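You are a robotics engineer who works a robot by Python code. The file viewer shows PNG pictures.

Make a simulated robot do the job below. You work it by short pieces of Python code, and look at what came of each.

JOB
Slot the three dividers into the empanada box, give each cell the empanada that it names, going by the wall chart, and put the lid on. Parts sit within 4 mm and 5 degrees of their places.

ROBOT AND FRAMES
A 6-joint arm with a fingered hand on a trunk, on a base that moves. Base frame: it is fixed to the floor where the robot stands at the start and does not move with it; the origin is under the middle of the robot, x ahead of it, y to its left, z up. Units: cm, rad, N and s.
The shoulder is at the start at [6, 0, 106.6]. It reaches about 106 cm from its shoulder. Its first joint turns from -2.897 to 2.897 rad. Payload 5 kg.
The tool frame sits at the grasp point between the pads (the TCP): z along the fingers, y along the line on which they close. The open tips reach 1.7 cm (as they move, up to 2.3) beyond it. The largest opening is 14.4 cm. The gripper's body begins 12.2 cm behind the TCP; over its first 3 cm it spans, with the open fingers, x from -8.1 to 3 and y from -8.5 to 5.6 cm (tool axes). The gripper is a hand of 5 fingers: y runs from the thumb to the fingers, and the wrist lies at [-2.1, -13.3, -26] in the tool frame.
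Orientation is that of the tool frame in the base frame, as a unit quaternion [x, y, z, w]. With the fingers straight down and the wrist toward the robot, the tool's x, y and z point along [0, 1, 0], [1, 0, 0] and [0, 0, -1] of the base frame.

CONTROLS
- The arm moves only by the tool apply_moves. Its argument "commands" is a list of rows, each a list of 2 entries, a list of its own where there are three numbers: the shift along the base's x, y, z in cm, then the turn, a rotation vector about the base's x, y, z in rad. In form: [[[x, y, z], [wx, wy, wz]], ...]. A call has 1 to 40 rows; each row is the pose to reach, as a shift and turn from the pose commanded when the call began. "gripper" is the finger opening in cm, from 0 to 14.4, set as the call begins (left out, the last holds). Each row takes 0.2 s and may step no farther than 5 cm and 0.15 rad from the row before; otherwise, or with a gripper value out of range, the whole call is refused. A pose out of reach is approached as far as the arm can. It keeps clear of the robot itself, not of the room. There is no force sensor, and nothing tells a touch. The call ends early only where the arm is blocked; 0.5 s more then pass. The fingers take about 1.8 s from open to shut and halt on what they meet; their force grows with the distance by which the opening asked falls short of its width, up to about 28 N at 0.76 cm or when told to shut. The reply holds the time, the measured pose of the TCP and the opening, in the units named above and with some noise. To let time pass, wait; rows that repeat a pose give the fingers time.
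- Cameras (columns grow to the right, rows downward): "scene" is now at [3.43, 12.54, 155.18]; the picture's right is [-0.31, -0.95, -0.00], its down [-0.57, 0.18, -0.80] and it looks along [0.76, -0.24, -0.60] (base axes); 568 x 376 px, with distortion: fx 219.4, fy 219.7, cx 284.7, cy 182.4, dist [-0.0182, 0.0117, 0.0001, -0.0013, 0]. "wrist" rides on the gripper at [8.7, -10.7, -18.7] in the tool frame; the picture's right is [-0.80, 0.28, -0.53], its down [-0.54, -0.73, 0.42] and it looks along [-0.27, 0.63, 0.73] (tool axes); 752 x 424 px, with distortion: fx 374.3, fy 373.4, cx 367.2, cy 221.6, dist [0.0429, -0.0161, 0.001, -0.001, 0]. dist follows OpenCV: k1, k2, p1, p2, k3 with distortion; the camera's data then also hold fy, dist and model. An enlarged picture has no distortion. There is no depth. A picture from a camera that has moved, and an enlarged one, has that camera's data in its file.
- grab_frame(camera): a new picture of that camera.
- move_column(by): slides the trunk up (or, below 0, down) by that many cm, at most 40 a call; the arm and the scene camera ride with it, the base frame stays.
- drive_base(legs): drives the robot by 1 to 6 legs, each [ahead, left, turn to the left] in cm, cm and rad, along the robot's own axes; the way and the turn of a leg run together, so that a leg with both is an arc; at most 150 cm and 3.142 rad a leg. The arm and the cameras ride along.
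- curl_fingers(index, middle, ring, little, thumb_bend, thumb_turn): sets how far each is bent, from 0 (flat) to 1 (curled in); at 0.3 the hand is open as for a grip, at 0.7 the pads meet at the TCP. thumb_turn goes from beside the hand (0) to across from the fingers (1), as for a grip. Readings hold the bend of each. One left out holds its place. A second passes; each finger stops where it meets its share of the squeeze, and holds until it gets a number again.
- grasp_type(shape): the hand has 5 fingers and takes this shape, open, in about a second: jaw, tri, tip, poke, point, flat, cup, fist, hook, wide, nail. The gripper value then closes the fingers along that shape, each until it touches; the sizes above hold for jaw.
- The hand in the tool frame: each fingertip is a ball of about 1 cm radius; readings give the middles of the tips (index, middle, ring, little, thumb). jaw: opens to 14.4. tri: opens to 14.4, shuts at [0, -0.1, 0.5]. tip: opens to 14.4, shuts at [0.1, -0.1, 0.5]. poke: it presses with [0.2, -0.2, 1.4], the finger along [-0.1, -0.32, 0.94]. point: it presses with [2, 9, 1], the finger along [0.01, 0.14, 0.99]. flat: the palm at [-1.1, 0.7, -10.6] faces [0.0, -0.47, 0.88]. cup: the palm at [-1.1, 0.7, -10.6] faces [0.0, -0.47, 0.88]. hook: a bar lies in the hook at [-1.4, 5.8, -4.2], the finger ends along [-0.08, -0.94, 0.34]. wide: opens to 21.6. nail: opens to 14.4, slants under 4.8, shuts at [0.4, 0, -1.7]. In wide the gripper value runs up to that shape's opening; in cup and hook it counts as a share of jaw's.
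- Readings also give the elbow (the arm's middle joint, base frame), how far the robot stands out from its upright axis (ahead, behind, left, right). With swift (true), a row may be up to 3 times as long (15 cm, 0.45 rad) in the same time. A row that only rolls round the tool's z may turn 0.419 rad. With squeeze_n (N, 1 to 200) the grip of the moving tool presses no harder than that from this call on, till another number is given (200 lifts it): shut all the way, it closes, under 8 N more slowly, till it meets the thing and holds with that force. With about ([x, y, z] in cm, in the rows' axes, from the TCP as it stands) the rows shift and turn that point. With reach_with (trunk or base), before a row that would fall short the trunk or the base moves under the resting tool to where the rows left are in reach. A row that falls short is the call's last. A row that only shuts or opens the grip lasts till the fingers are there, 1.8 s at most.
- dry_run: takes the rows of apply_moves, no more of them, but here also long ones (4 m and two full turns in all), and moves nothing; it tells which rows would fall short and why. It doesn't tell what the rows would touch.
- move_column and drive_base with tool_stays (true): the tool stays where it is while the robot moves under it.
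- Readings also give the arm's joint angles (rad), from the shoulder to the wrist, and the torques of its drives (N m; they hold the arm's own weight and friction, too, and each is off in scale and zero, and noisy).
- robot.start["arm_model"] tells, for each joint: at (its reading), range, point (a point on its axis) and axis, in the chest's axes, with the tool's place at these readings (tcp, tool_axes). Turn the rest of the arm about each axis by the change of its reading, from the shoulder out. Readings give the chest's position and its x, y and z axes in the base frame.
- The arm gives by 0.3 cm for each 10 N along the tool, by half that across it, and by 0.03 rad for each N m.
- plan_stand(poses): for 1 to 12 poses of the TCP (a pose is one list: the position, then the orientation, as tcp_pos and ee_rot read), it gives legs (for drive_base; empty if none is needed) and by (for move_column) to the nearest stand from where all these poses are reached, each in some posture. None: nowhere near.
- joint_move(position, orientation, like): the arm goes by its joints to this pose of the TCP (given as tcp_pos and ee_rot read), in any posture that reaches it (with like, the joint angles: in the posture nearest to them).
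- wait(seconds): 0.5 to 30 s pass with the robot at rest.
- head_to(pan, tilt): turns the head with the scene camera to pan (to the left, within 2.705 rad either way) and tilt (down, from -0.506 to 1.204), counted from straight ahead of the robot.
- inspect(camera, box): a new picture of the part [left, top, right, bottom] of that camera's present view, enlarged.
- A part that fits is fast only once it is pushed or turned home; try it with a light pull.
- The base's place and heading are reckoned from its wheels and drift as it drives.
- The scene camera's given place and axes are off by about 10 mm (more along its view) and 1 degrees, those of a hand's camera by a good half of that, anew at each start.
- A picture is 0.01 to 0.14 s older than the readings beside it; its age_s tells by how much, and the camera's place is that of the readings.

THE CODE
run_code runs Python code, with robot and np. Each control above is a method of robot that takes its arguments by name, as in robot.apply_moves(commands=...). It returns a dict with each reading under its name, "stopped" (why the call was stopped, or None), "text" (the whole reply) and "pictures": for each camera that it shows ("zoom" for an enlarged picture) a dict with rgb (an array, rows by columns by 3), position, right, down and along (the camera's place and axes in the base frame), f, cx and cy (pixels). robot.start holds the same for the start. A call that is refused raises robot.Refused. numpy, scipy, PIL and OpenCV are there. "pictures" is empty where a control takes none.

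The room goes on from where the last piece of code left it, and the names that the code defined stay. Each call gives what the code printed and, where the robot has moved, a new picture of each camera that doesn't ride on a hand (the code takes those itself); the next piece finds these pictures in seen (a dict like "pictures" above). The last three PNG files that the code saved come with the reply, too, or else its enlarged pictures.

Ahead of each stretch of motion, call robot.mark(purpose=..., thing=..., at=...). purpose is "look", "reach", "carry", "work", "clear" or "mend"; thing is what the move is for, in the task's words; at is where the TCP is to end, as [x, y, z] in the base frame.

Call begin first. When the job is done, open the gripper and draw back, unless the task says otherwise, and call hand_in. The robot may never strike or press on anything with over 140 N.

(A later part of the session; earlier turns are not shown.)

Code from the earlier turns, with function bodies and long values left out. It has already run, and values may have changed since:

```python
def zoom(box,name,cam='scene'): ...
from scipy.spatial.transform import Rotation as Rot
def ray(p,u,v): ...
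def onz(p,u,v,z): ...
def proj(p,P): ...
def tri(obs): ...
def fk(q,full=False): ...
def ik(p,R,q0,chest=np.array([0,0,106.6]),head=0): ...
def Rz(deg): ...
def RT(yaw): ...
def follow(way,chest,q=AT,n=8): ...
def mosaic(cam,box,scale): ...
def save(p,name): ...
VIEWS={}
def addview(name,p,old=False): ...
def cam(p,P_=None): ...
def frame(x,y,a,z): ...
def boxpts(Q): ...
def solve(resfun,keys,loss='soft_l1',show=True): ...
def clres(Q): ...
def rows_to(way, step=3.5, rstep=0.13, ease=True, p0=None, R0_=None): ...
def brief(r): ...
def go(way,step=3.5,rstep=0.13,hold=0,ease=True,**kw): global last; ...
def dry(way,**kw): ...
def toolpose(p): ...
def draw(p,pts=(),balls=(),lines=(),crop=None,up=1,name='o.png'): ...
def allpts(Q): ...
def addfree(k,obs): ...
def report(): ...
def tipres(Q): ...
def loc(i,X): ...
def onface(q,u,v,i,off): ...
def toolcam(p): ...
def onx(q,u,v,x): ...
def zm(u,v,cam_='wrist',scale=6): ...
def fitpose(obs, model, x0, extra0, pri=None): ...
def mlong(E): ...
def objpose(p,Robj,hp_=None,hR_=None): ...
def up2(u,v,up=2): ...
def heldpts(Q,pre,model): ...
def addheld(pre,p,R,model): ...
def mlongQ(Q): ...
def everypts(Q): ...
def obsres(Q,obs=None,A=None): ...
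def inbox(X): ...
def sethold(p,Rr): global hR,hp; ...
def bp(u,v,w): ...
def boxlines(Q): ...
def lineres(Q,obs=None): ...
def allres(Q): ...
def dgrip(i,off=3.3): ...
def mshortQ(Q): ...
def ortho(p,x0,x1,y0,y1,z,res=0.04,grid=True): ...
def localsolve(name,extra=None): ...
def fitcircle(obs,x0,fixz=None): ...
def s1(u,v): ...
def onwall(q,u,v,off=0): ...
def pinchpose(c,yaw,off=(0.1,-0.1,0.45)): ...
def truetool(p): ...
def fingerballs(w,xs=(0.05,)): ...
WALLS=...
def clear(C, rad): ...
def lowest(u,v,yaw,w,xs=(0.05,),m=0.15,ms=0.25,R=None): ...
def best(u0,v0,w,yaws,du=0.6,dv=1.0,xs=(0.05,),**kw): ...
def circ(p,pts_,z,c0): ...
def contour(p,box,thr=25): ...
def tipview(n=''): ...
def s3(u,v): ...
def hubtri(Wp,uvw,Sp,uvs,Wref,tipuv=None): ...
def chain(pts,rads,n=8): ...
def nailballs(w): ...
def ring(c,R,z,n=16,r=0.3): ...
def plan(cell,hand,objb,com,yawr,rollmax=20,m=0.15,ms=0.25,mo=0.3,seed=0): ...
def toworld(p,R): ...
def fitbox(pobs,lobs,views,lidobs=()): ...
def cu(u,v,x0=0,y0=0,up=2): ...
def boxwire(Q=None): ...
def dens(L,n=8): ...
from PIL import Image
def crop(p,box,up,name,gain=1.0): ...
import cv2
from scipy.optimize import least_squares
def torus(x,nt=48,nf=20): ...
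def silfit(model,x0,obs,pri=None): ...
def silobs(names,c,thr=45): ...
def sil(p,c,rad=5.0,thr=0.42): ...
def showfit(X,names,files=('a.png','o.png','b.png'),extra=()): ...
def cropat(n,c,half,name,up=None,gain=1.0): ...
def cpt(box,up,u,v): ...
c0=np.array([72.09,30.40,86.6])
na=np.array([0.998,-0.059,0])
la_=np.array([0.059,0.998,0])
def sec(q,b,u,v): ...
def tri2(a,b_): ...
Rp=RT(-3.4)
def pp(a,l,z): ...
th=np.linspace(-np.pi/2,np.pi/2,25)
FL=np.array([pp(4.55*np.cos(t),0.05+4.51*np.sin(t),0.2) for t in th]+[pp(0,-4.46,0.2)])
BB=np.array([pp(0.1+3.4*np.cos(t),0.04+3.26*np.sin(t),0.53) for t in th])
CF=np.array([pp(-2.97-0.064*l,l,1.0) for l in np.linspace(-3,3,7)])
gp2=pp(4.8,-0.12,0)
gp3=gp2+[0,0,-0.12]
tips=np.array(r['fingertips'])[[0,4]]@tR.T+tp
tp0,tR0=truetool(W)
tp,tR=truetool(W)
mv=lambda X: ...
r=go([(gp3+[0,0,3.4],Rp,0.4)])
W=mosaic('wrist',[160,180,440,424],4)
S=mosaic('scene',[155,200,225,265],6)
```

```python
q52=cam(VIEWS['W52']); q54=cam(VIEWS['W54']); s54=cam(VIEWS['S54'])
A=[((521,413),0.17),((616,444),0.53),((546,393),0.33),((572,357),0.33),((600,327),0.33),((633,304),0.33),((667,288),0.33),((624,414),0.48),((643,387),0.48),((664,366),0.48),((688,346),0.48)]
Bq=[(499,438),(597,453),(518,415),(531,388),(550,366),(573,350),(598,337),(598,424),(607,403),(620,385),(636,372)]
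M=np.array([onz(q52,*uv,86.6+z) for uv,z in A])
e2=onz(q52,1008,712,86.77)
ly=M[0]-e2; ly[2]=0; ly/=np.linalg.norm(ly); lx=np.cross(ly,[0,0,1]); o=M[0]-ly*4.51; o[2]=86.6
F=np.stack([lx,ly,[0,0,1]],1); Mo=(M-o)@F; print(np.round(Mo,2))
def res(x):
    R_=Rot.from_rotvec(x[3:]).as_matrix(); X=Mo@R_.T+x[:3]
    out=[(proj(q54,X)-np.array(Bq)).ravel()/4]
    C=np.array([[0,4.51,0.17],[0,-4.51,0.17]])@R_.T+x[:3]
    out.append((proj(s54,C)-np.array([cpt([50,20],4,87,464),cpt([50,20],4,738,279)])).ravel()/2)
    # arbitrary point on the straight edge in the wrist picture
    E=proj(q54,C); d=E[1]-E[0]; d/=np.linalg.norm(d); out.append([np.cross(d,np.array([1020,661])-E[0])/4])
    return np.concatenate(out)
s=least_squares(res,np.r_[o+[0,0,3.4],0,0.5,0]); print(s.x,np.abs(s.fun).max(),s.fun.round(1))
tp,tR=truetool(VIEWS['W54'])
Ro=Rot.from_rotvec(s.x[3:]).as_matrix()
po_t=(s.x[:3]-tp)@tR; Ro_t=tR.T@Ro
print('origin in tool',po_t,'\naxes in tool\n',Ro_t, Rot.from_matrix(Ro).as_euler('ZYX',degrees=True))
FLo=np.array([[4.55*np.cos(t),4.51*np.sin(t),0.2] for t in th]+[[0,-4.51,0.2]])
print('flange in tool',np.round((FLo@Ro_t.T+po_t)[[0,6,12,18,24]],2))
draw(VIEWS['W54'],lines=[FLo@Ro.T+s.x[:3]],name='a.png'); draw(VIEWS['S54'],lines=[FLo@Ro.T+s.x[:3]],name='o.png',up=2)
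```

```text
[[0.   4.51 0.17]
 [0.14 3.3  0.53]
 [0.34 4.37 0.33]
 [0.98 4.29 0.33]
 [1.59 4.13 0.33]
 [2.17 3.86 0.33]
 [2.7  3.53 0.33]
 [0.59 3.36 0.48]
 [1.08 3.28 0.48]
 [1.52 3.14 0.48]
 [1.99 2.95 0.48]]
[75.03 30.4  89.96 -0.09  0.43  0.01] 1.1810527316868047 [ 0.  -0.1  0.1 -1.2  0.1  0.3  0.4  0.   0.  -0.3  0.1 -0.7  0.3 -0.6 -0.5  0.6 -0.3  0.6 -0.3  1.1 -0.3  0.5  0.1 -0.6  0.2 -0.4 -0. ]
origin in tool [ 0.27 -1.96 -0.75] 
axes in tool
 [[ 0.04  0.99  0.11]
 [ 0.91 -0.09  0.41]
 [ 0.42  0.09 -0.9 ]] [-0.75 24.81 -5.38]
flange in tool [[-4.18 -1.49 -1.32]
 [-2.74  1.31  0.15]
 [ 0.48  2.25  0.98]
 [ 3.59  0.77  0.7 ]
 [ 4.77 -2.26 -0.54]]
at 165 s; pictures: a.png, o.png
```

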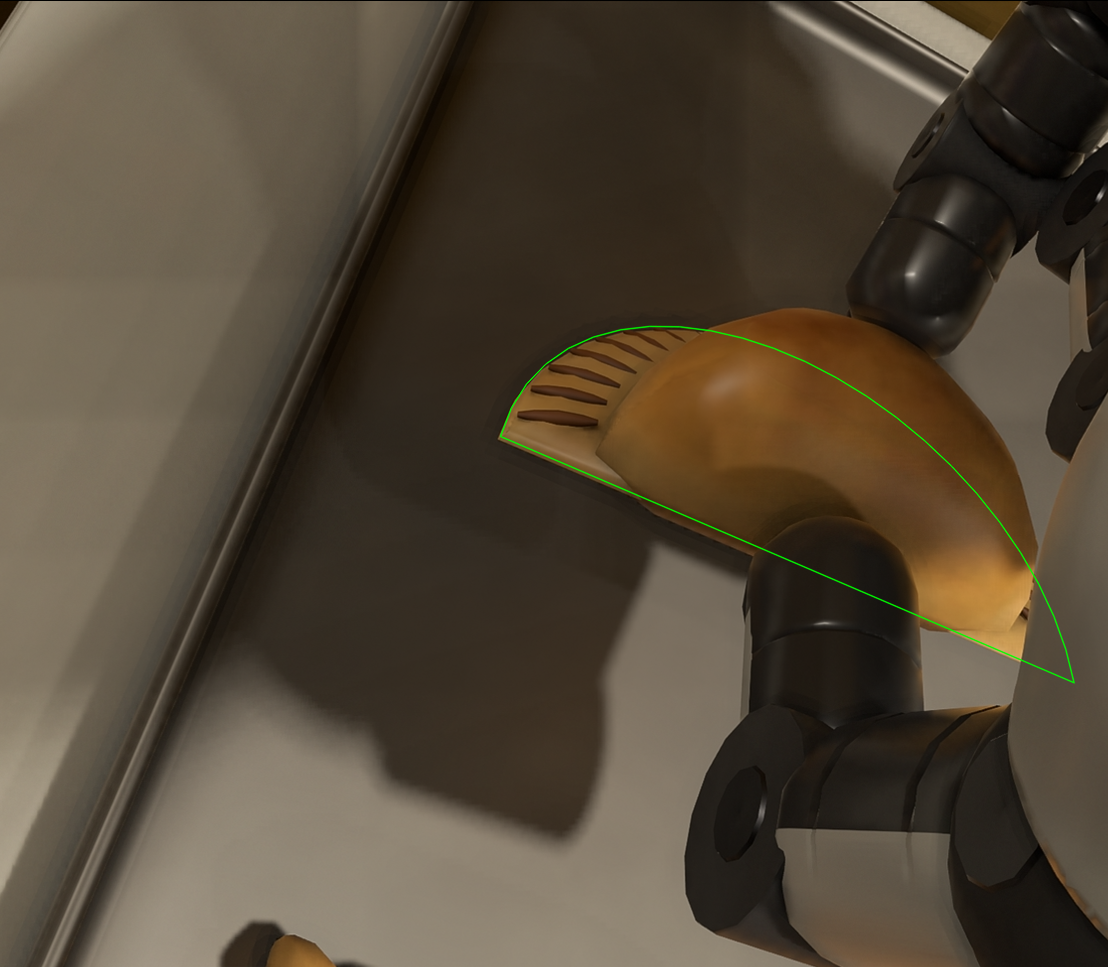

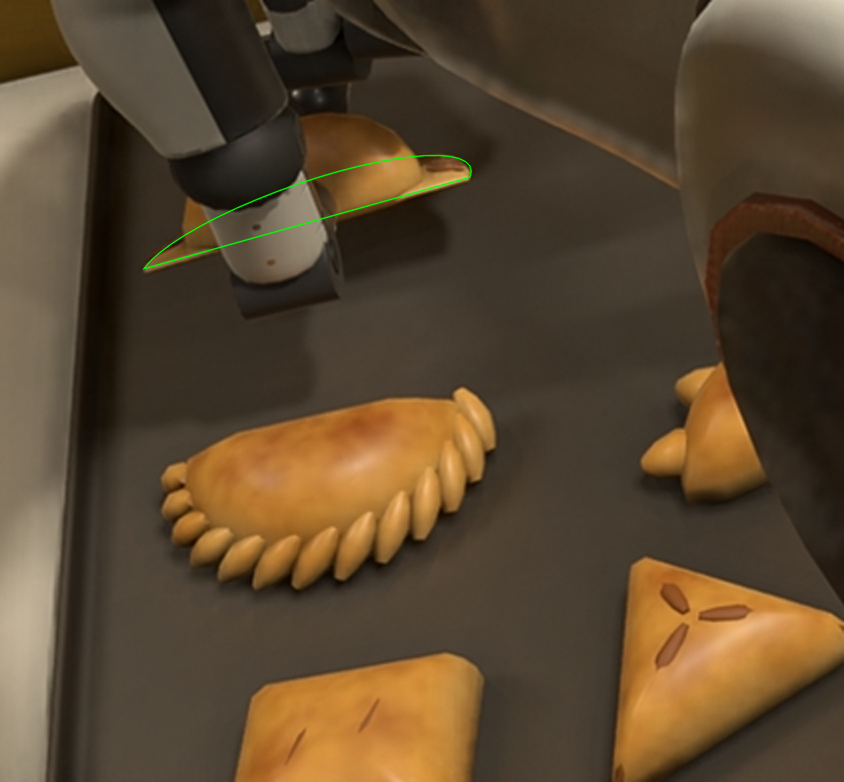

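```python
from scipy.optimize import differential_evolution
WALLS[4,0]=-0.22; WALLS[4,1]=0.10
def wdist(C,rad):
    out=[]
    for w in WALLS:
        d=np.stack([np.maximum(np.maximum(w[0]-C[:,0],C[:,0]-w[1]),0),np.maximum(np.maximum(w[2]-C[:,1],C[:,1]-w[3]),0),np.maximum(C[:,2]-w[4],0)],1)
        out.append((np.linalg.norm(d,axis=1)-rad).min())
    return np.array(out)
def plan2(cell,hands,O,com,yawr,pitchr=(-10,10),rollr=(-10,10),m=0.2,ms=0.35,mo=0.3,wt=0.0,up=None):
    # cell=(u0,u1,v0,v1); hands: list of (balls,radii) in tool frame; O: object points in tool frame
    B=np.vstack([h[0] for h in hands]); rad=np.concatenate([h[1] for h in hands]); marg=np.array([m,m,m,m,m,ms,ms])
    def pose(x):
        R=RT(x[3])@Rot.from_euler('xy',[x[4],x[5]],degrees=True).as_matrix()
        return x[:3]-R@com,R
    def cost(x):
        p,R=pose(x); c=wdist(B@R.T+p,rad); X=O@R.T+p
        e=np.array([X[:,0].min()-cell[0],cell[1]-X[:,0].max(),X[:,1].min()-cell[2],cell[3]-X[:,1].max()])
        t=0 if up is None else np.degrees(np.arccos((R@up)[2]))
        return x[2]+20*np.maximum(marg-c,0).sum()+20*np.maximum(mo-e,0).sum()+20*max(0.15-X[:,2].min(),0)+wt*t-0.3*min(e.min(),0.9)+0.002*(abs(x[4])+abs(x[5]))
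    s=differential_evolution(cost,[(cell[0]+2,cell[1]-2),(cell[2]+3,cell[3]-3),(1,8),yawr,pitchr,rollr],seed=0,tol=1e-4,maxiter=200,popsize=12,polish=False)
    p,R=pose(s.x); X=O@R.T+p
    print('com',s.x[:3].round(2),'yaw,pitch,roll',s.x[3:].round(1),'tcp',p.round(2),'\n clear',wdist(B@R.T+p,rad).round(2),'obj',X.min(0).round(2),X.max(0).round(2),'tilt',None if up is None else np.degrees(np.arccos((R@up)[2])).round(1))
    return p,R
def nb(w,dx=0.2):
    B,rad=nailballs(w); B=B.copy(); B[:,0]+=dx; return B,rad
for w in (3.0,4.5): print(w,nailballs(w)[0][[0,7,16,23]].round(2))
Op=np.vstack([FLo,FLo-[0,0,0.2],[[-0.1,3,1],[-0.1,-3,1]]])@Ro_t.T+po_t
comp=Ro_t@np.array([1.6,0,1.1])+po_t
cellP=(0.10,7.55,-5.0,5.0)
for yr in [(-12,12),(-35,-15),(15,35)]:
    pb,Rb=plan2(cellP,[nb(3.0),nb(4.5)],Op,comp,yr,wt=0.01,up=Ro_t[:,2],mo=0.45)
```

```text
3.0 [[ 0.22 -2.6  -3.67]
 [ 0.   -7.03 -3.33]
 [ 0.32  2.5  -4.  ]
 [ 0.1   4.52 -4.62]]
4.5 [[ 0.09 -3.35 -2.04]
 [ 0.   -6.78 -3.08]
 [ 0.19  3.25 -2.12]
 [ 0.1   5.14 -3.37]]
com [ 2.48 -0.01  3.74] yaw,pitch,roll [-5.2  3.5 -0. ] tcp [ 2.43 -0.47  2.67] 
 clear [ 0.2   2.72 13.84 13.56  0.2   3.9   3.58] obj [ 0.55 -4.52  1.34] [4.65 4.48 4.7 ] tilt 28.8
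com [ 4.34 -0.52  4.  ] yaw,pitch,roll [-28.3  -3.2  -0. ] tcp [ 4.22 -0.98  2.94] 
 clear [ 0.2   4.55 11.54 11.27  0.2   1.88  2.15] obj [ 0.78 -4.31  1.85] [6.87 4.32 4.81] tilt 22.4
com [4.21 0.61 4.05] yaw,pitch,roll [17.3 -3.3 -0.1] tcp [4.46 0.2  2.98] 
 clear [ 0.2   4.14 12.46 12.39  0.2   2.79  2.57] obj [ 0.8  -4.3   1.89] [6.85 4.3  4.86] tilt 22.3
at 165 s; pictures: none, as the robot has not moved
```

```python
def nb(w,dx=0.2):
    B,rad=nailballs(5.05); B=B.copy()
    if w>5.05: return nailballs(w)
    dz=-0.25*min(1,(5.05-w)/0.5)
    B[:16,1]+=(5.05-w)/2-0.05; B[16:,1]-=(5.05-w)/2
    B[:,2]+=dz; B[:,0]+=dx
    return B,rad
B,rad=nb(3.0); idx=[0,3,7,11,15,16,19,23,27,31]
print(B[idx].round(2))
for n,nm,up in(('W54','a.png',1),('S54','o.png',2)):
    p=VIEWS[n]; q=cam(p); im=Image.fromarray(p['rgb']).resize((p['rgb'].shape[1]*up,p['rgb'].shape[0]*up),Image.BICUBIC); im=np.array(im)
    for i in idx:
        X=tp+tR@B[i]; uv=proj(q,[X])[0]; d=(X-np.array(q['position']))@np.array(q['along'])
        cv2.circle(im,tuple(((uv+.5)*up).astype(int)),int(rad[i]*q['f']/d*up),(0,255,255),1,cv2.LINE_AA)
    Image.fromarray(im).save(nm)
for yr in [(-12,12),(-35,-15),(15,35)]:
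    pb,Rb=plan2(cellP,[nb(3.0),nb(4.5)],Op,comp,yr,wt=0.01,up=Ro_t[:,2],mo=0.45)
```

```text
[[ 0.25 -2.65 -1.7 ]
 [ 0.23 -3.96 -2.36]
 [ 0.2  -5.72 -3.24]
 [ 0.2  -5.81 -5.09]
 [ 0.2  -5.93 -7.55]
 [ 0.35  2.5  -1.69]
 [ 0.33  3.29 -2.32]
 [ 0.3   4.35 -3.16]
 [ 0.3   5.37 -4.25]
 [ 0.3   6.74 -5.71]]
com [2.53 0.01 4.17] yaw,pitch,roll [-5.3  4.9 -0.5] tcp [ 2.45 -0.46  3.1 ] 
 clear [ 0.2   3.54 13.94 13.59  0.2   3.97  3.58] obj [ 0.6  -4.5   1.72] [4.64 4.5  5.19] tilt 30.3
com [ 4.29 -0.51  4.33] yaw,pitch,roll [-27.7  -4.8   0. ] tcp [ 4.21 -0.98  3.27] 
 clear [ 0.2   4.95 11.84 11.46  0.2   2.21  2.2 ] obj [ 0.78 -4.32  2.24] [6.87 4.32 5.1 ] tilt 20.8
com [4.19 0.6  4.41] yaw,pitch,roll [17.2 -4.6  0. ] tcp [4.46 0.2  3.35] 
 clear [ 0.2   4.64 12.55 12.57  0.2   2.84  2.85] obj [ 0.79 -4.31  2.31] [6.86 4.31 5.19] tilt 21.0
at 165 s; pictures: a.png, o.png
```

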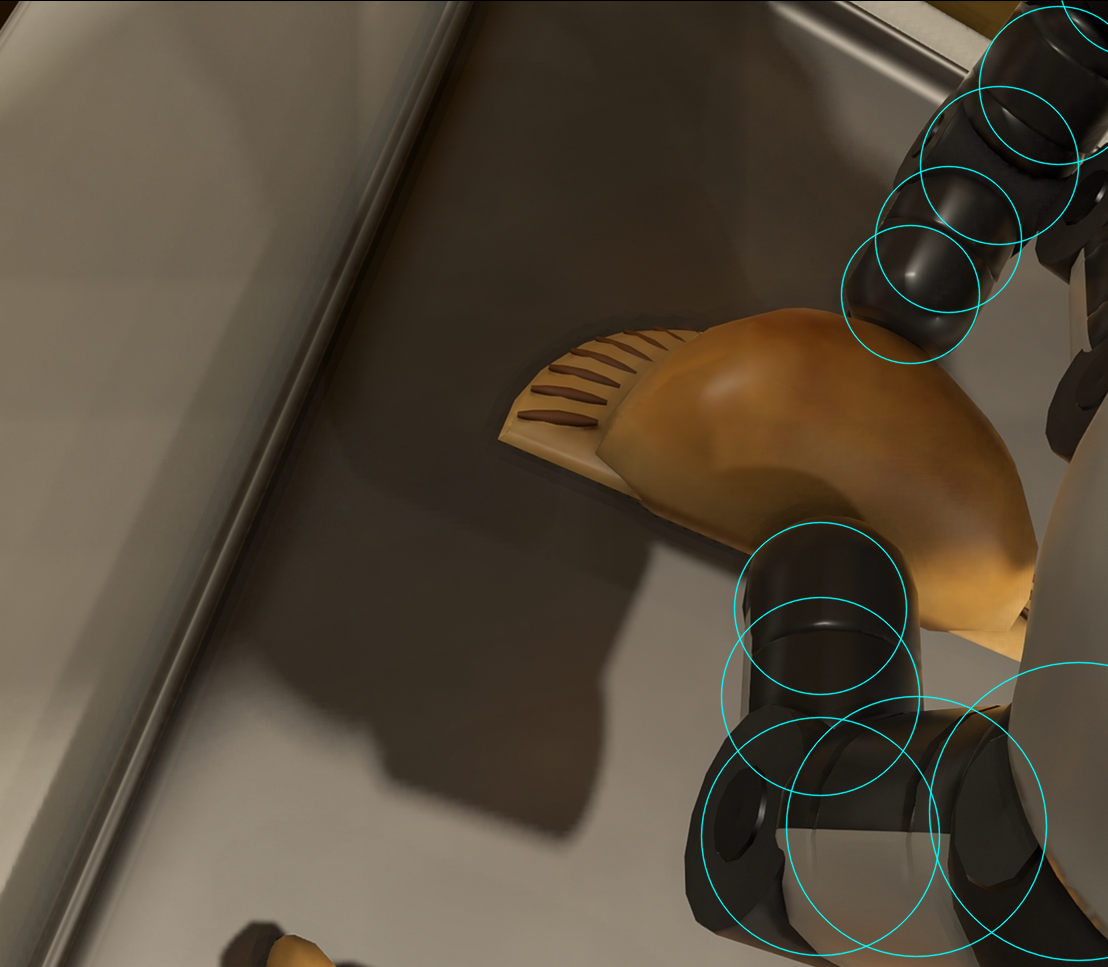

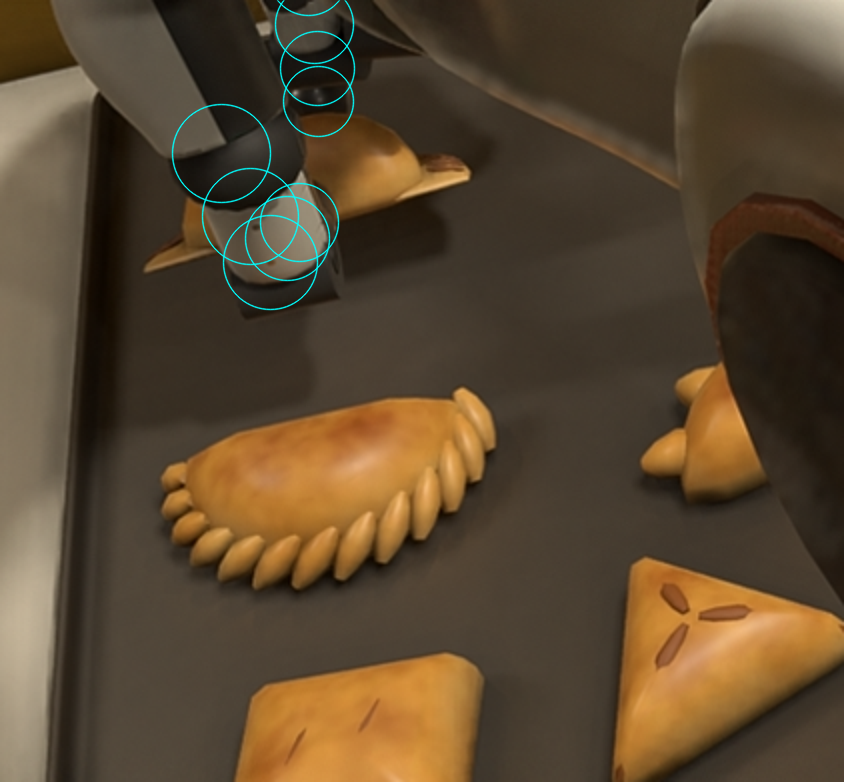

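```python
pb,Rb=plan2((0.9,7.55,-5.0,5.0),[nb(3.0),nb(4.5)],Op,comp,(-8,-2),pitchr=(-2,2),wt=0.01,up=Ro_t[:,2],mo=0.45)
pw,Rw=toworld(pb,Rb); print(pw)
robot.mark(purpose="carry",thing="pollo empanada",at=[float(x) for x in pw])
way=[(gp3+[-0.3,-1.0,6.0],Rp,1.2),(np.array([74.0,12.0,93.8]),RT(-2),2.6),(pw+[0.4,2.5,3.9],Rw,2.6),(pw+[0,0,2.9],Rw,1.2)]
dry(way)
r=go(way)
W=mosaic('wrist',[100,160,440,424],3); addview('W55',W)
S=mosaic('scene',[260,165,335,235],6); addview('S55',S)
tp,tR=truetool(W)
Fw=(FLo@Ro_t.T+po_t)@tR.T+tp
draw(W,lines=dens(boxwire())+[Fw],name='a.png'); draw(S,lines=dens(boxwire())+[Fw],name='o.png',up=2)
print(np.round(inbox(tp),2),pb)
```

```text
com [3.32 0.02 4.34] yaw,pitch,roll [-5.   0.9  0. ] tcp [ 3.31 -0.45  3.27] 
 clear [ 0.2   3.9  13.93 13.71  0.2   3.96  3.72] obj [ 1.4  -4.5   2.04] [5.58 4.5  5.24] tilt 26.3
[ 69.62 -10.85  89.76]
every row is in reach
fingertips at the last pose, as now bent (base frame): [[72.1, -10.4, 94.2], [69.5, -12.0, 100.9], [69.2, -14.3, 101.9], [69.0, -16.0, 102.6], [67.1, -10.6, 94.3]]
t 169.7 stop None tcp [69.67, -10.89, 92.66] cmd [ 69.62 -10.85  92.66] rot err [-0.004, 0.001, -0.002] w 2.83 
  q [0.309, 0.0, 0.0, 1.99, 0.157, 0.661, -0.696] tau [0.16, -20.6, 1.08, -17.64, 0.93, -1.49, 0.29] chest [9.88, 0.05, 96.6] 
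  tips [[0.33, 2.41, -1.65], [-1.21, -0.28, -8.33], [-3.5, -0.64, -9.33], [-5.2, -0.83, -9.94], [0.41, -2.62, -1.77]] bend [0.72, 1.0, 1.0, 1.0, 0.48, 1.0]
[ 3.31 -0.66  6.12] [ 3.31 -0.45  3.27]
at 170 s; pictures: scene, a.png, o.png
```

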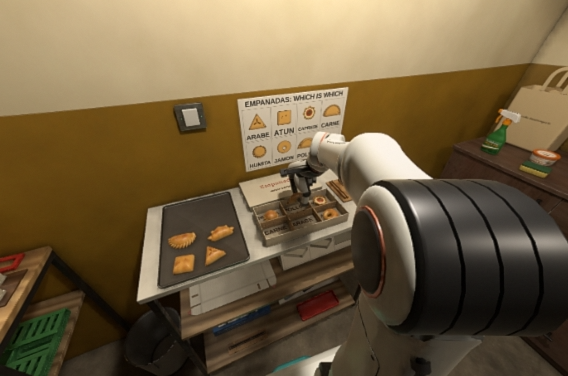

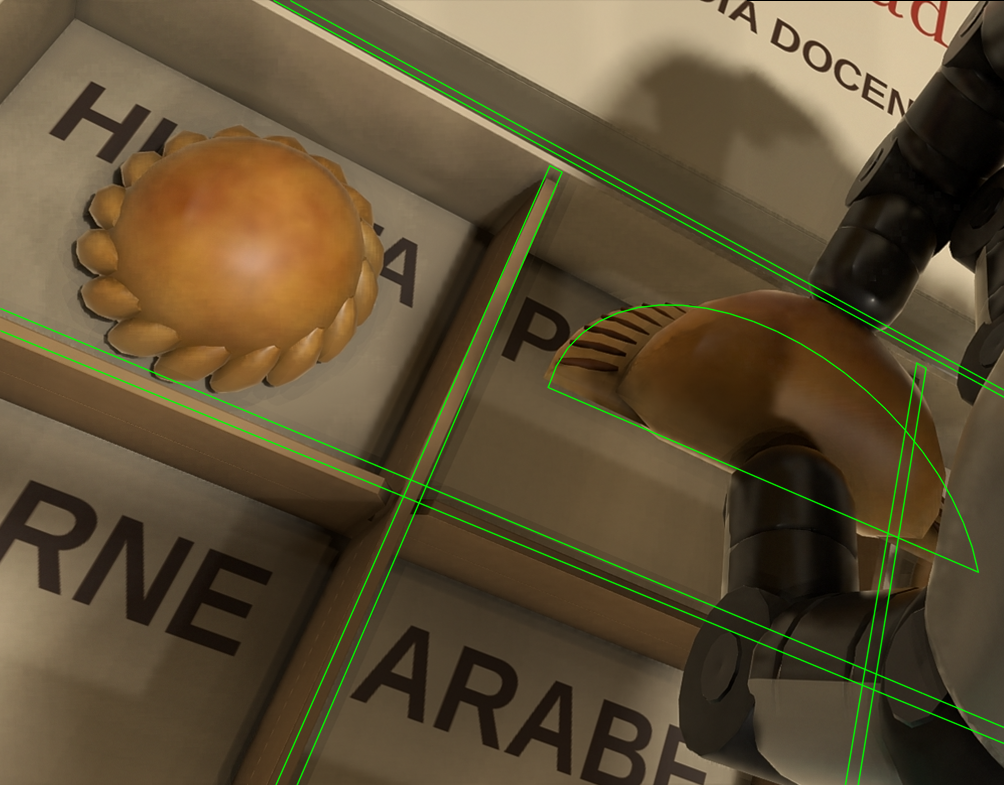

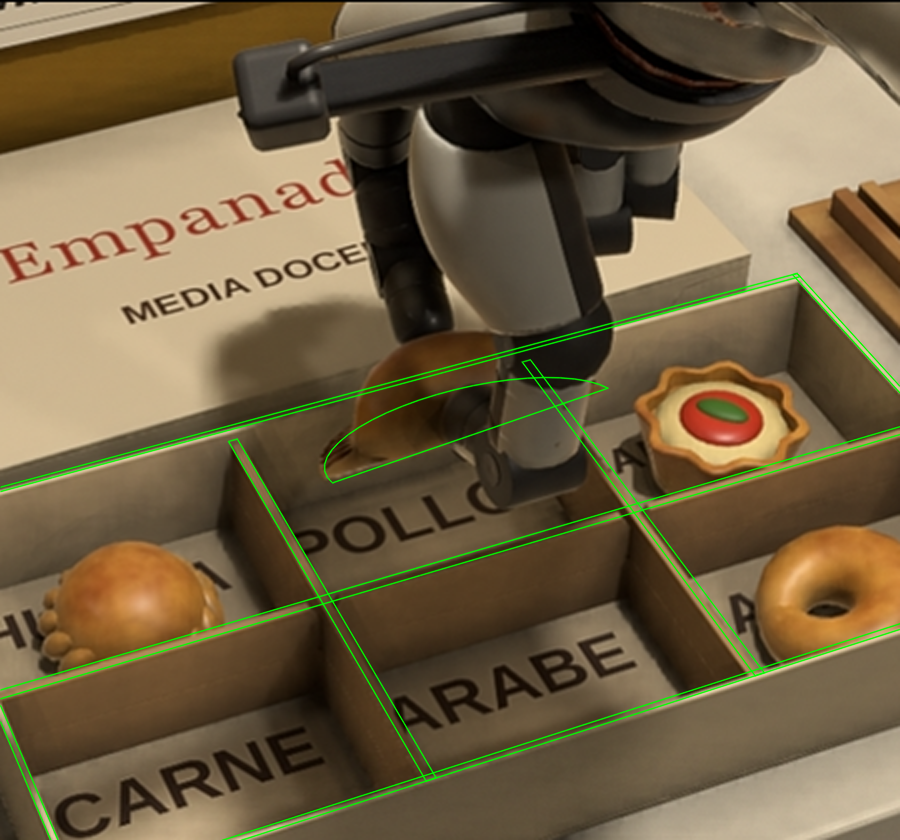

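```python
pw2=bp(pb[0]-0.15,pb[1]+0.12,pb[2]+0.03)
robot.mark(purpose="carry",thing="pollo empanada",at=[float(x) for x in pw2])
r=go([(pw2+[0,0,0.9],Rw,1.0),(pw2,Rw,0.45)])
W=mosaic('wrist',[180,190,440,424],4); addview('W56',W)
S=mosaic('scene',[270,175,330,230],6); addview('S56',S)
tp,tR=truetool(W)
Fw=(FLo@Ro_t.T+po_t)@tR.T+tp
draw(W,lines=dens(boxwire())+[Fw],name='a.png'); draw(S,lines=dens(boxwire())+[Fw],name='o.png',up=3)
print(np.round(inbox(tp),2),pb, np.round([inbox(x) for x in Fw[[0,12,24]]],2))
```

```text
t 171.2 stop None tcp [69.41, -10.69, 89.67] cmd [ 69.46 -10.74  89.79] rot err [-0.004, 0.001, -0.002] w 2.78 
  q [0.304, 0.023, 0.0, 2.04, 0.216, 0.579, -0.716] tau [0.3, -20.86, 1.46, -17.71, 1.01, -1.63, 0.26] chest [9.88, 0.05, 96.6] 
  tips [[0.33, 2.41, -1.65], [-1.21, -0.28, -8.33], [-3.5, -0.64, -9.33], [-5.2, -0.83, -9.94], [0.16, -2.57, -1.71]] bend [0.72, 1.0, 1.0, 1.0, 0.48, 1.0]
[ 3.25 -0.25  3.25] [ 3.31 -0.45  3.27] [[ 1.41 -4.28  4.6 ]
 [ 5.51  0.03  2.23]
 [ 1.43  4.7   3.82]]
at 171 s; pictures: scene, a.png, o.png
```

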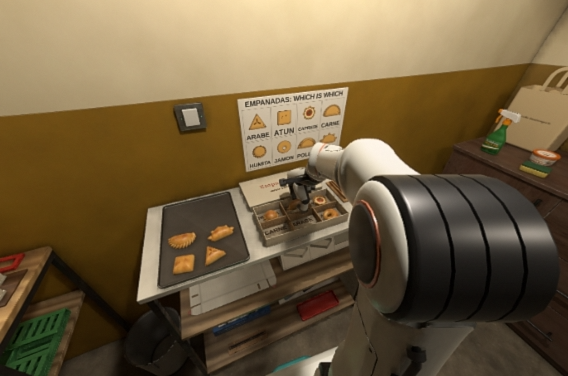

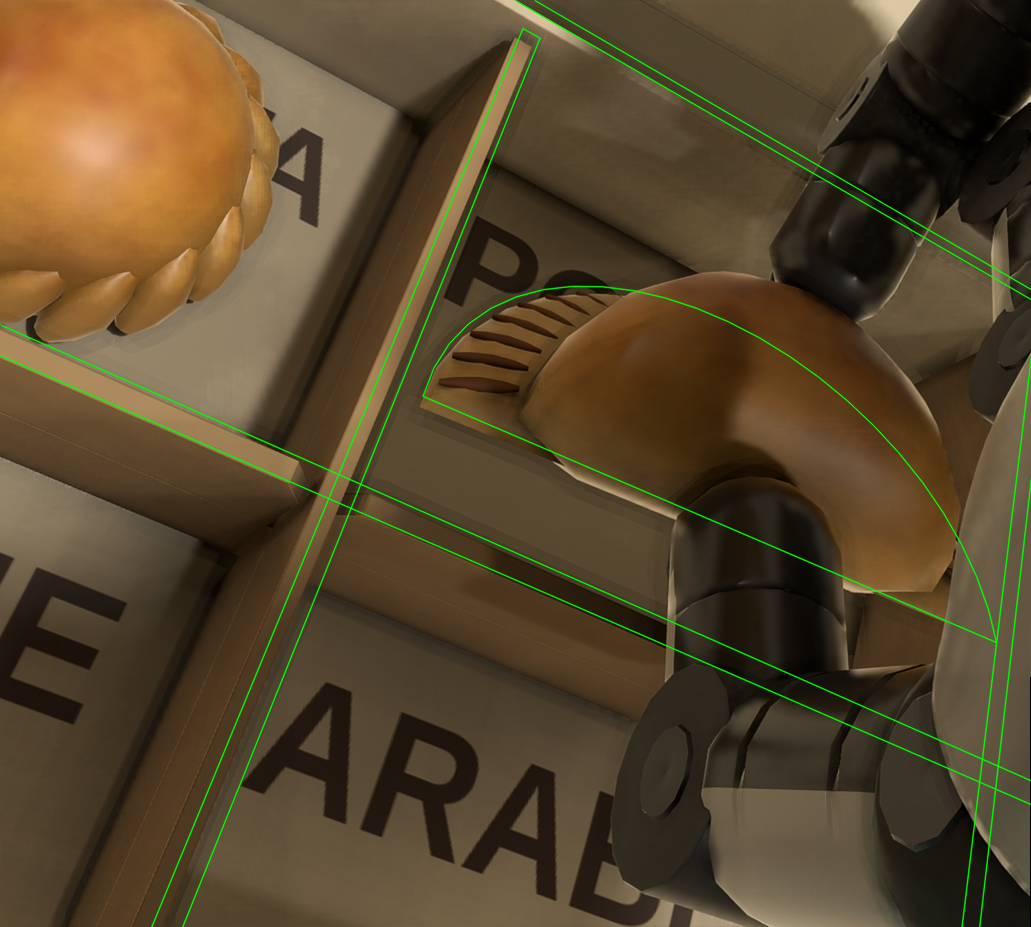

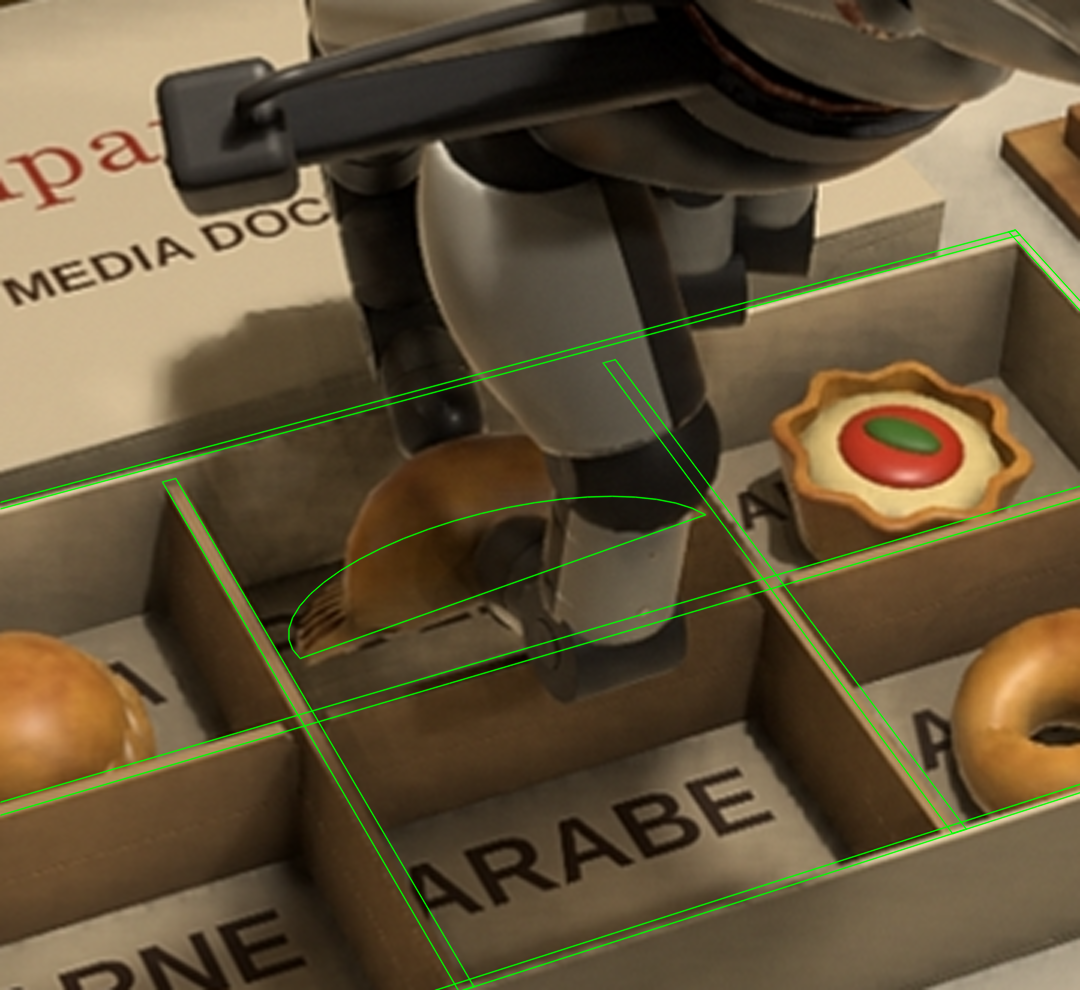

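```python
up=pw2+[0,0,4.5]
robot.mark(purpose="clear",thing="pollo empanada",at=[float(x) for x in up])
r=go([(pw2+[0,0,0.05],Rw,0.3)],hold=2,gripper=4.7)
r=go([(pw2+[0,0,1.2],Rw,0.8),(up,Rw,2.0)],gripper=5.05)
W=mosaic('wrist',[60,140,440,424],3); addview('W57',W)
draw(W,lines=dens(boxwire()),name='a.png')
S=mosaic('scene',[250,160,360,250],6); addview('S57',S)
draw(S,lines=dens(boxwire()),name='o.png',up=2)
```

```text
t 172.8 stop None tcp [69.55, -10.76, 89.91] cmd [ 69.46 -10.74  89.84] rot err [-0.004, 0.001, -0.002] w 4.53 
  q [0.304, 0.023, 0.0, 2.037, 0.211, 0.583, -0.712] tau [0.18, -19.96, 1.1, -17.68, 0.93, -1.51, 0.24] chest [9.88, 0.05, 96.6] 
  tips [[0.23, 3.45, -1.58], [-1.23, -0.53, -6.68], [-3.46, -1.05, -7.93], [-5.34, -1.22, -8.79], [0.18, -3.49, -1.77]] bend [0.67, 0.93, 0.95, 0.97, 0.48, 1.0]
t 174.3 stop None tcp [69.55, -10.6, 94.08] cmd [ 69.46 -10.74  94.29] rot err [-0.004, 0.001, -0.002] w 5.03 
  q [0.302, -0.019, 0.0, 1.97, 0.122, 0.7, -0.675] tau [0.18, -18.89, 1.36, -18.03, 0.92, -1.38, 0.24] chest [9.88, 0.05, 96.6] 
  tips [[0.16, 3.55, -1.28], [-1.23, -0.53, -6.68], [-3.45, -1.03, -7.9], [-5.34, -1.22, -8.79], [0.09, -3.71, -1.41]] bend [0.64, 0.93, 0.95, 0.96, 0.45, 1.0]
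at 174 s; pictures: scene, a.png, o.png
```

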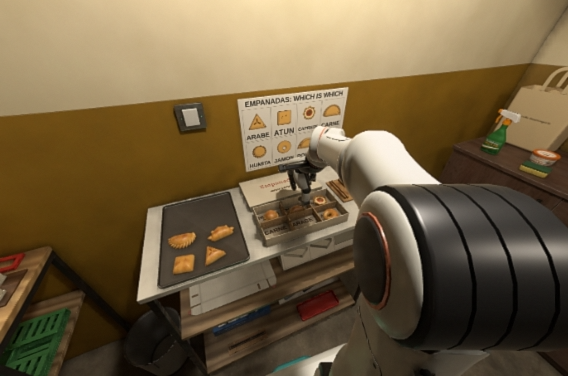

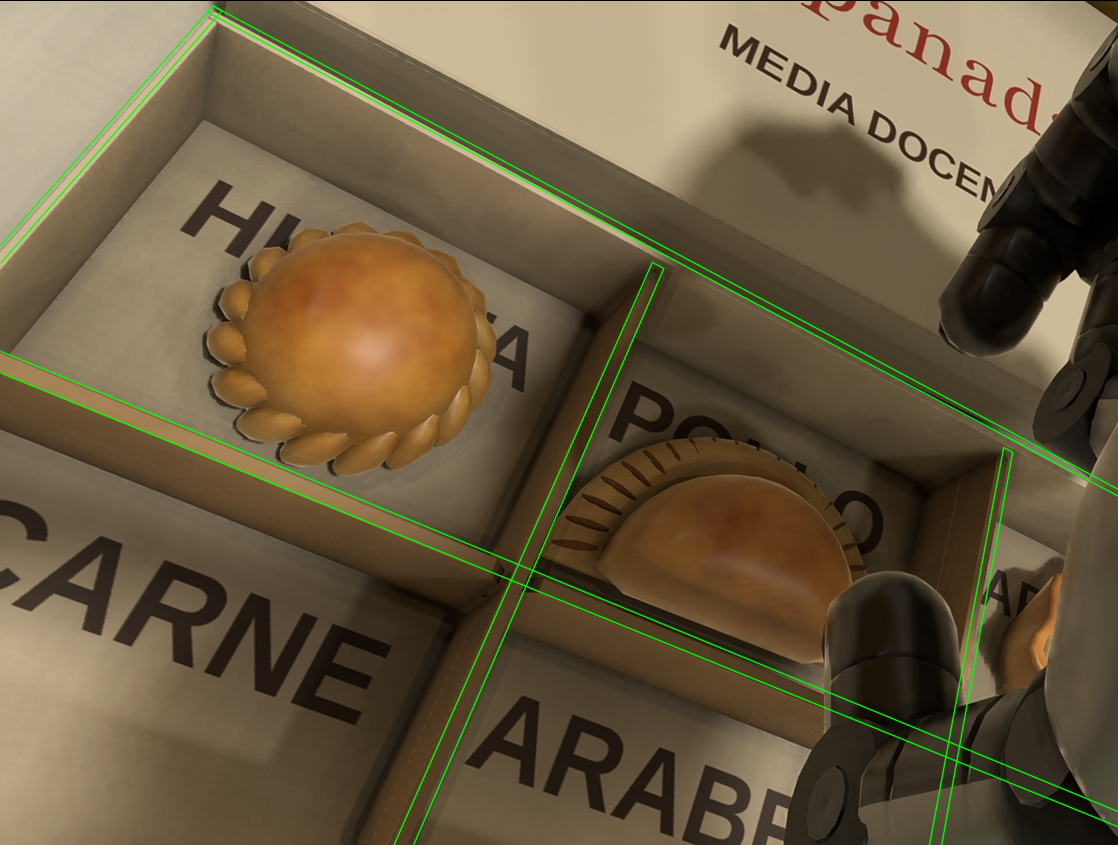

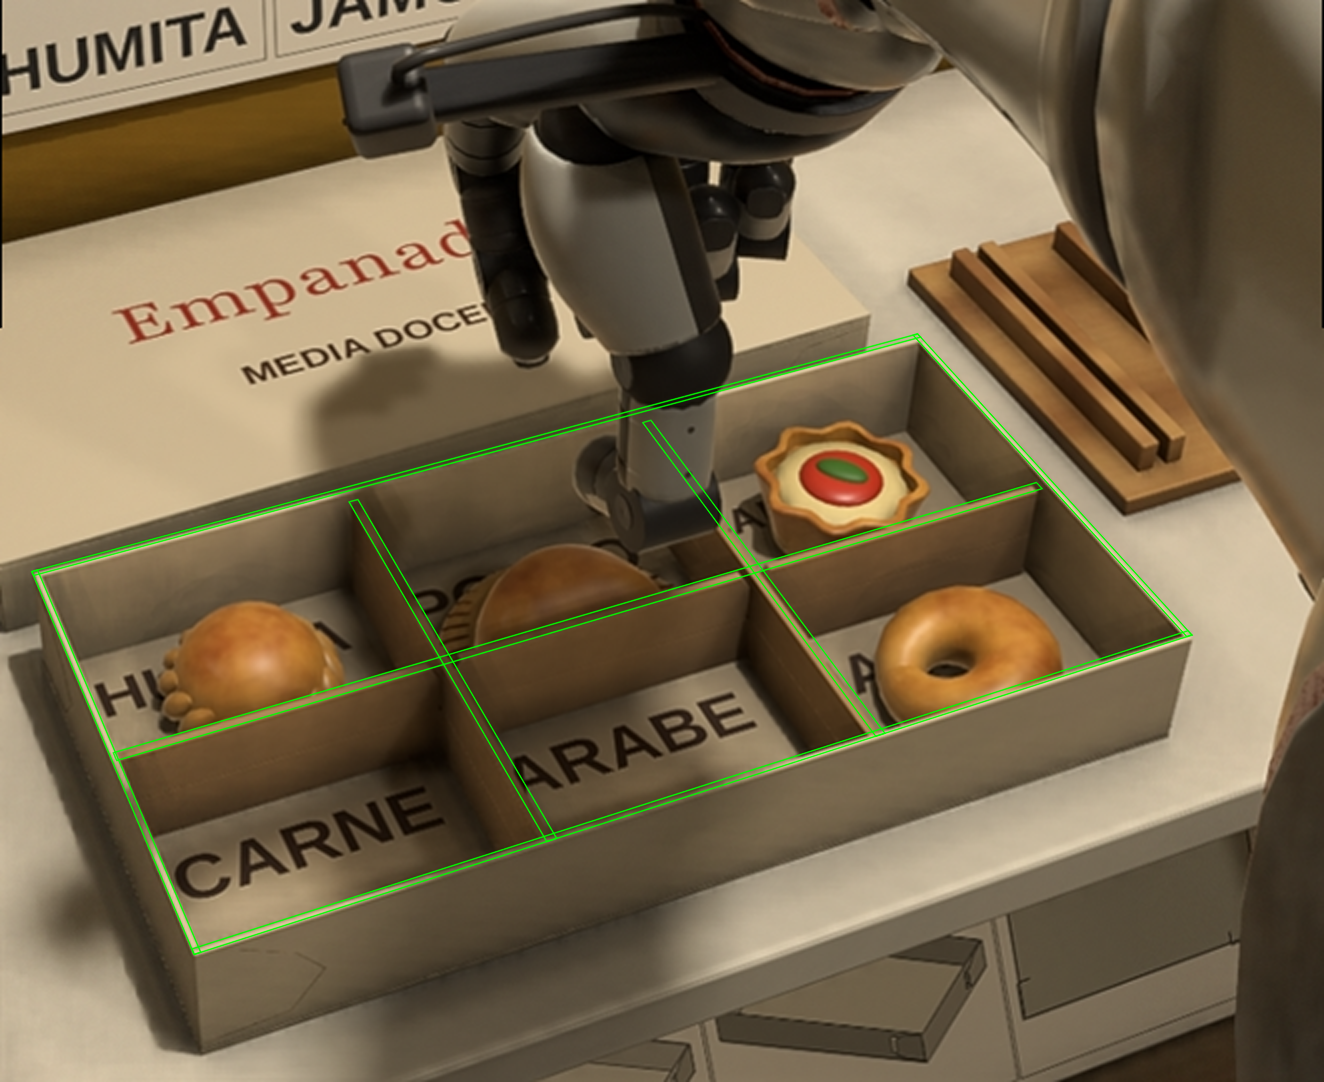

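```python
Rk=RT(0.3)
gk=np.array([68.35,30.22,85.9])
robot.mark(purpose="reach",thing="carne empanada",at=[float(x) for x in gk])
hk=np.array([67.0,30.22,89.0])
way=[(np.array([68.3,10.0,94.5]),Rk),(np.array([67.1,28.0,92.3]),Rk),(hk,Rk,1.5)]
dry(way)
r=go(way,step=4.5)
W=mosaic('wrist',[100,160,440,424],3); addview('W58',W)
S=mosaic('scene',[155,215,225,290],6); addview('S58',S)
CB=np.array([[68.85-3.76*np.cos(t),30.3+3.76*np.sin(t),88.22] for t in th])
draw(W,lines=[CB,CF],name='a.png'); draw(S,lines=[CB,CF],name='o.png',up=2)
tp,tR=truetool(W); tips=np.array(r['fingertips'])[[0,4]]@tR.T+tp
print('tips',tips)
```

```text
every row is in reach
fingertips at the last pose, as now bent (base frame): [[70.6, 30.4, 90.2], [66.5, 29.0, 95.6], [66.1, 26.7, 96.8], [65.9, 25.0, 97.7], [63.3, 30.3, 90.4]]
t 177.9 stop None tcp [67.17, 30.02, 88.93] cmd [67.   30.22 89.  ] rot err [0.001, 0.004, -0.002] w 5.03 
  q [-0.627, 0.148, 0.0, 1.916, -0.824, 0.731, 0.869] tau [1.23, -22.71, 1.11, -16.96, -0.8, -1.39, 0.26] chest [9.82, 0.17, 96.53] 
  tips [[0.16, 3.55, -1.28], [-1.23, -0.53, -6.68], [-3.45, -1.03, -7.9], [-5.34, -1.22, -8.79], [0.09, -3.71, -1.41]] bend [0.64, 0.93, 0.95, 0.96, 0.45, 1.0]
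tips [[70.77 30.06 90.15]
 [63.52 29.94 90.3 ]]
at 178 s; pictures: scene, a.png, o.png
```

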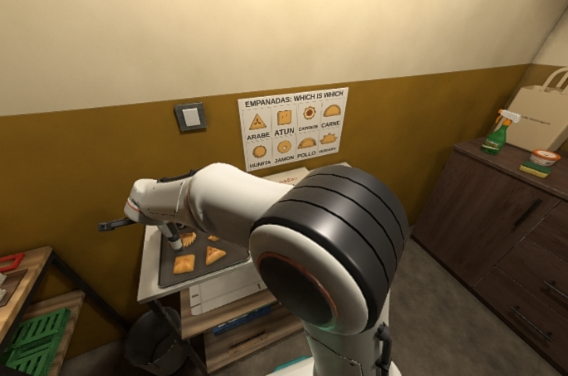

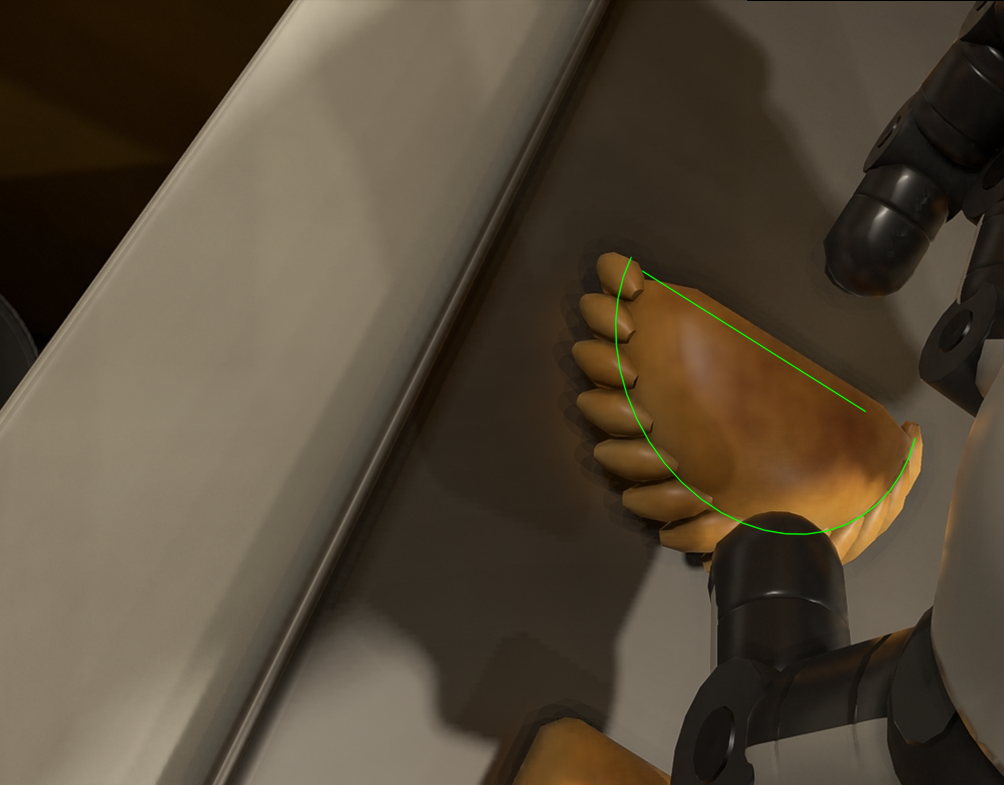

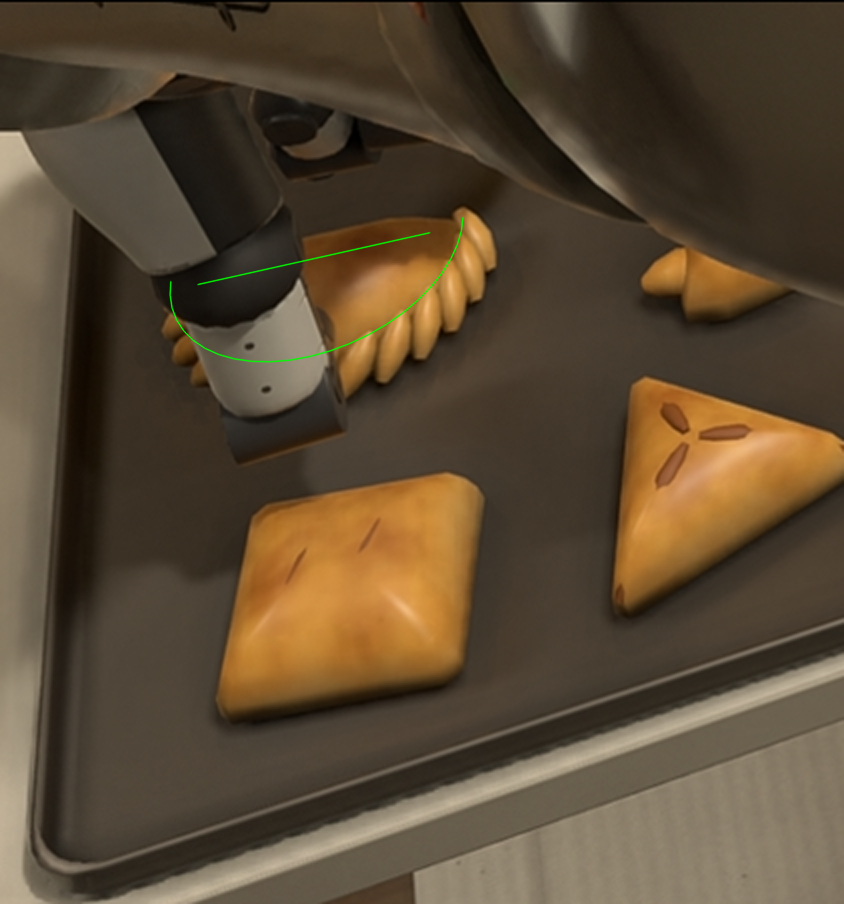

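```python
qW=cam(VIEWS['W58']); qS=cam(VIEWS['S58'])
pts=np.array([onz(qW,u,v,88.22) for u,v in [(634,294),(629,339),(633,384),(649,429),(673,467),(708,502),(910,426)]])
print(pts)
s=least_squares(lambda x:np.linalg.norm(pts[:,:2]-x[:2],axis=1)-x[2],[68.85,30.3,3.76]); print(s.x,s.fun)
for u,v in [(700,290),(790,348),(878,403)]: print('fold',[np.round(onz(qW,u,v,z),2) for z in (87.6,88.1)])
print('atun corner',tri([(qW,570,720),(qS,262/2,507/2)]))
for u,v in [(620,752),(665,776)]: print('atun edge',[np.round(onz(qW,u,v,z),2) for z in (87.1,87.6,88.1)])
for u,v in [(300,500),(400,483)]: print('atun edge S',[np.round(onz(qS,u/2,v/2,z),2) for z in (87.1,87.6,88.1,88.6)])
```

```text
[[68.15 33.66 88.22]
 [67.23 33.37 88.22]
 [66.44 32.92 88.22]
 [65.81 32.27 88.22]
 [65.39 31.53 88.22]
 [65.14 30.62 88.22]
 [69.04 26.73 88.22]]
[68.61 30.19  3.49] [ 0.02 -0.02 -0.   -0.   -0.    0.01 -0.  ]
fold [array([69.48, 32.24, 87.6 ]), array([69.15, 32.39, 88.1 ])]
fold [array([69.48, 29.81, 87.6 ]), array([69.15, 30.02, 88.1 ])]
fold [array([69.51, 27.31, 87.6 ]), array([69.17, 27.59, 88.1 ])]
atun corner (array([60.87, 31.32, 87.71]), [0.08, 0.08])
atun edge [array([60.84, 30.08, 87.1 ]), array([60.73, 30.29, 87.6 ]), array([60.62, 30.49, 88.1 ])]
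atun edge [array([60.82, 29.12, 87.1 ]), array([60.71, 29.35, 87.6 ]), array([60.6 , 29.58, 88.1 ])]
atun edge S [array([61.39, 30.57, 87.1 ]), array([60.98, 30.41, 87.6 ]), array([60.57, 30.25, 88.1 ]), array([60.15, 30.09, 88.6 ])]
atun edge S [array([61.17, 28.15, 87.1 ]), array([60.76, 28.01, 87.6 ]), array([60.35, 27.88, 88.1 ]), array([59.94, 27.74, 88.6 ])]
at 178 s; pictures: none, as the robot has not moved
```

```python
gk=np.array([68.4,30.3,85.88])
robot.mark(purpose="reach",thing="carne empanada",at=[float(x) for x in gk])
r=go([(np.array([67.25,30.3,87.3]),Rk,0.9),(np.array([67.75,30.3,86.55]),Rk,0.45),(np.array([68.35,30.3,86.15]),Rk,0.36),(gk,Rk,0.3)],ease=False)
W=mosaic('wrist',[160,180,440,424],4); addview('W59',W)
S=mosaic('scene',[155,215,225,290],6); addview('S59',S)
CB=np.array([[68.61-3.49*np.cos(t),30.19+3.49*np.sin(t),88.22] for t in th])
draw(W,lines=[CB,CF],name='a.png'); draw(S,lines=[CB,CF],name='o.png',up=2)
tp,tR=truetool(W); tips=np.array(r['fingertips'])[[0,4]]@tR.T+tp
print('tips',tips)
```

```text
t 179.8 stop None tcp [68.48, 30.18, 86.05] cmd [68.4  30.3  85.88] rot err [0.001, 0.001, -0.005] w 5.01 
  q [-0.616, 0.213, 0.0, 1.913, -0.859, 0.667, 0.946] tau [0.25, -21.54, 0.88, -15.66, -0.63, -1.12, 0.19] chest [9.8, 0.16, 96.54] 
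  tips [[0.24, 3.51, -1.52], [-1.23, -0.53, -6.68], [-3.45, -1.03, -7.9], [-5.34, -1.22, -8.79], [0.21, -3.53, -1.52]] bend [0.65, 0.93, 0.95, 0.96, 0.47, 1.0]
tips [[71.97 30.4  87.67]
 [64.94 30.33 87.66]]
at 180 s; pictures: scene, a.png, o.png
```

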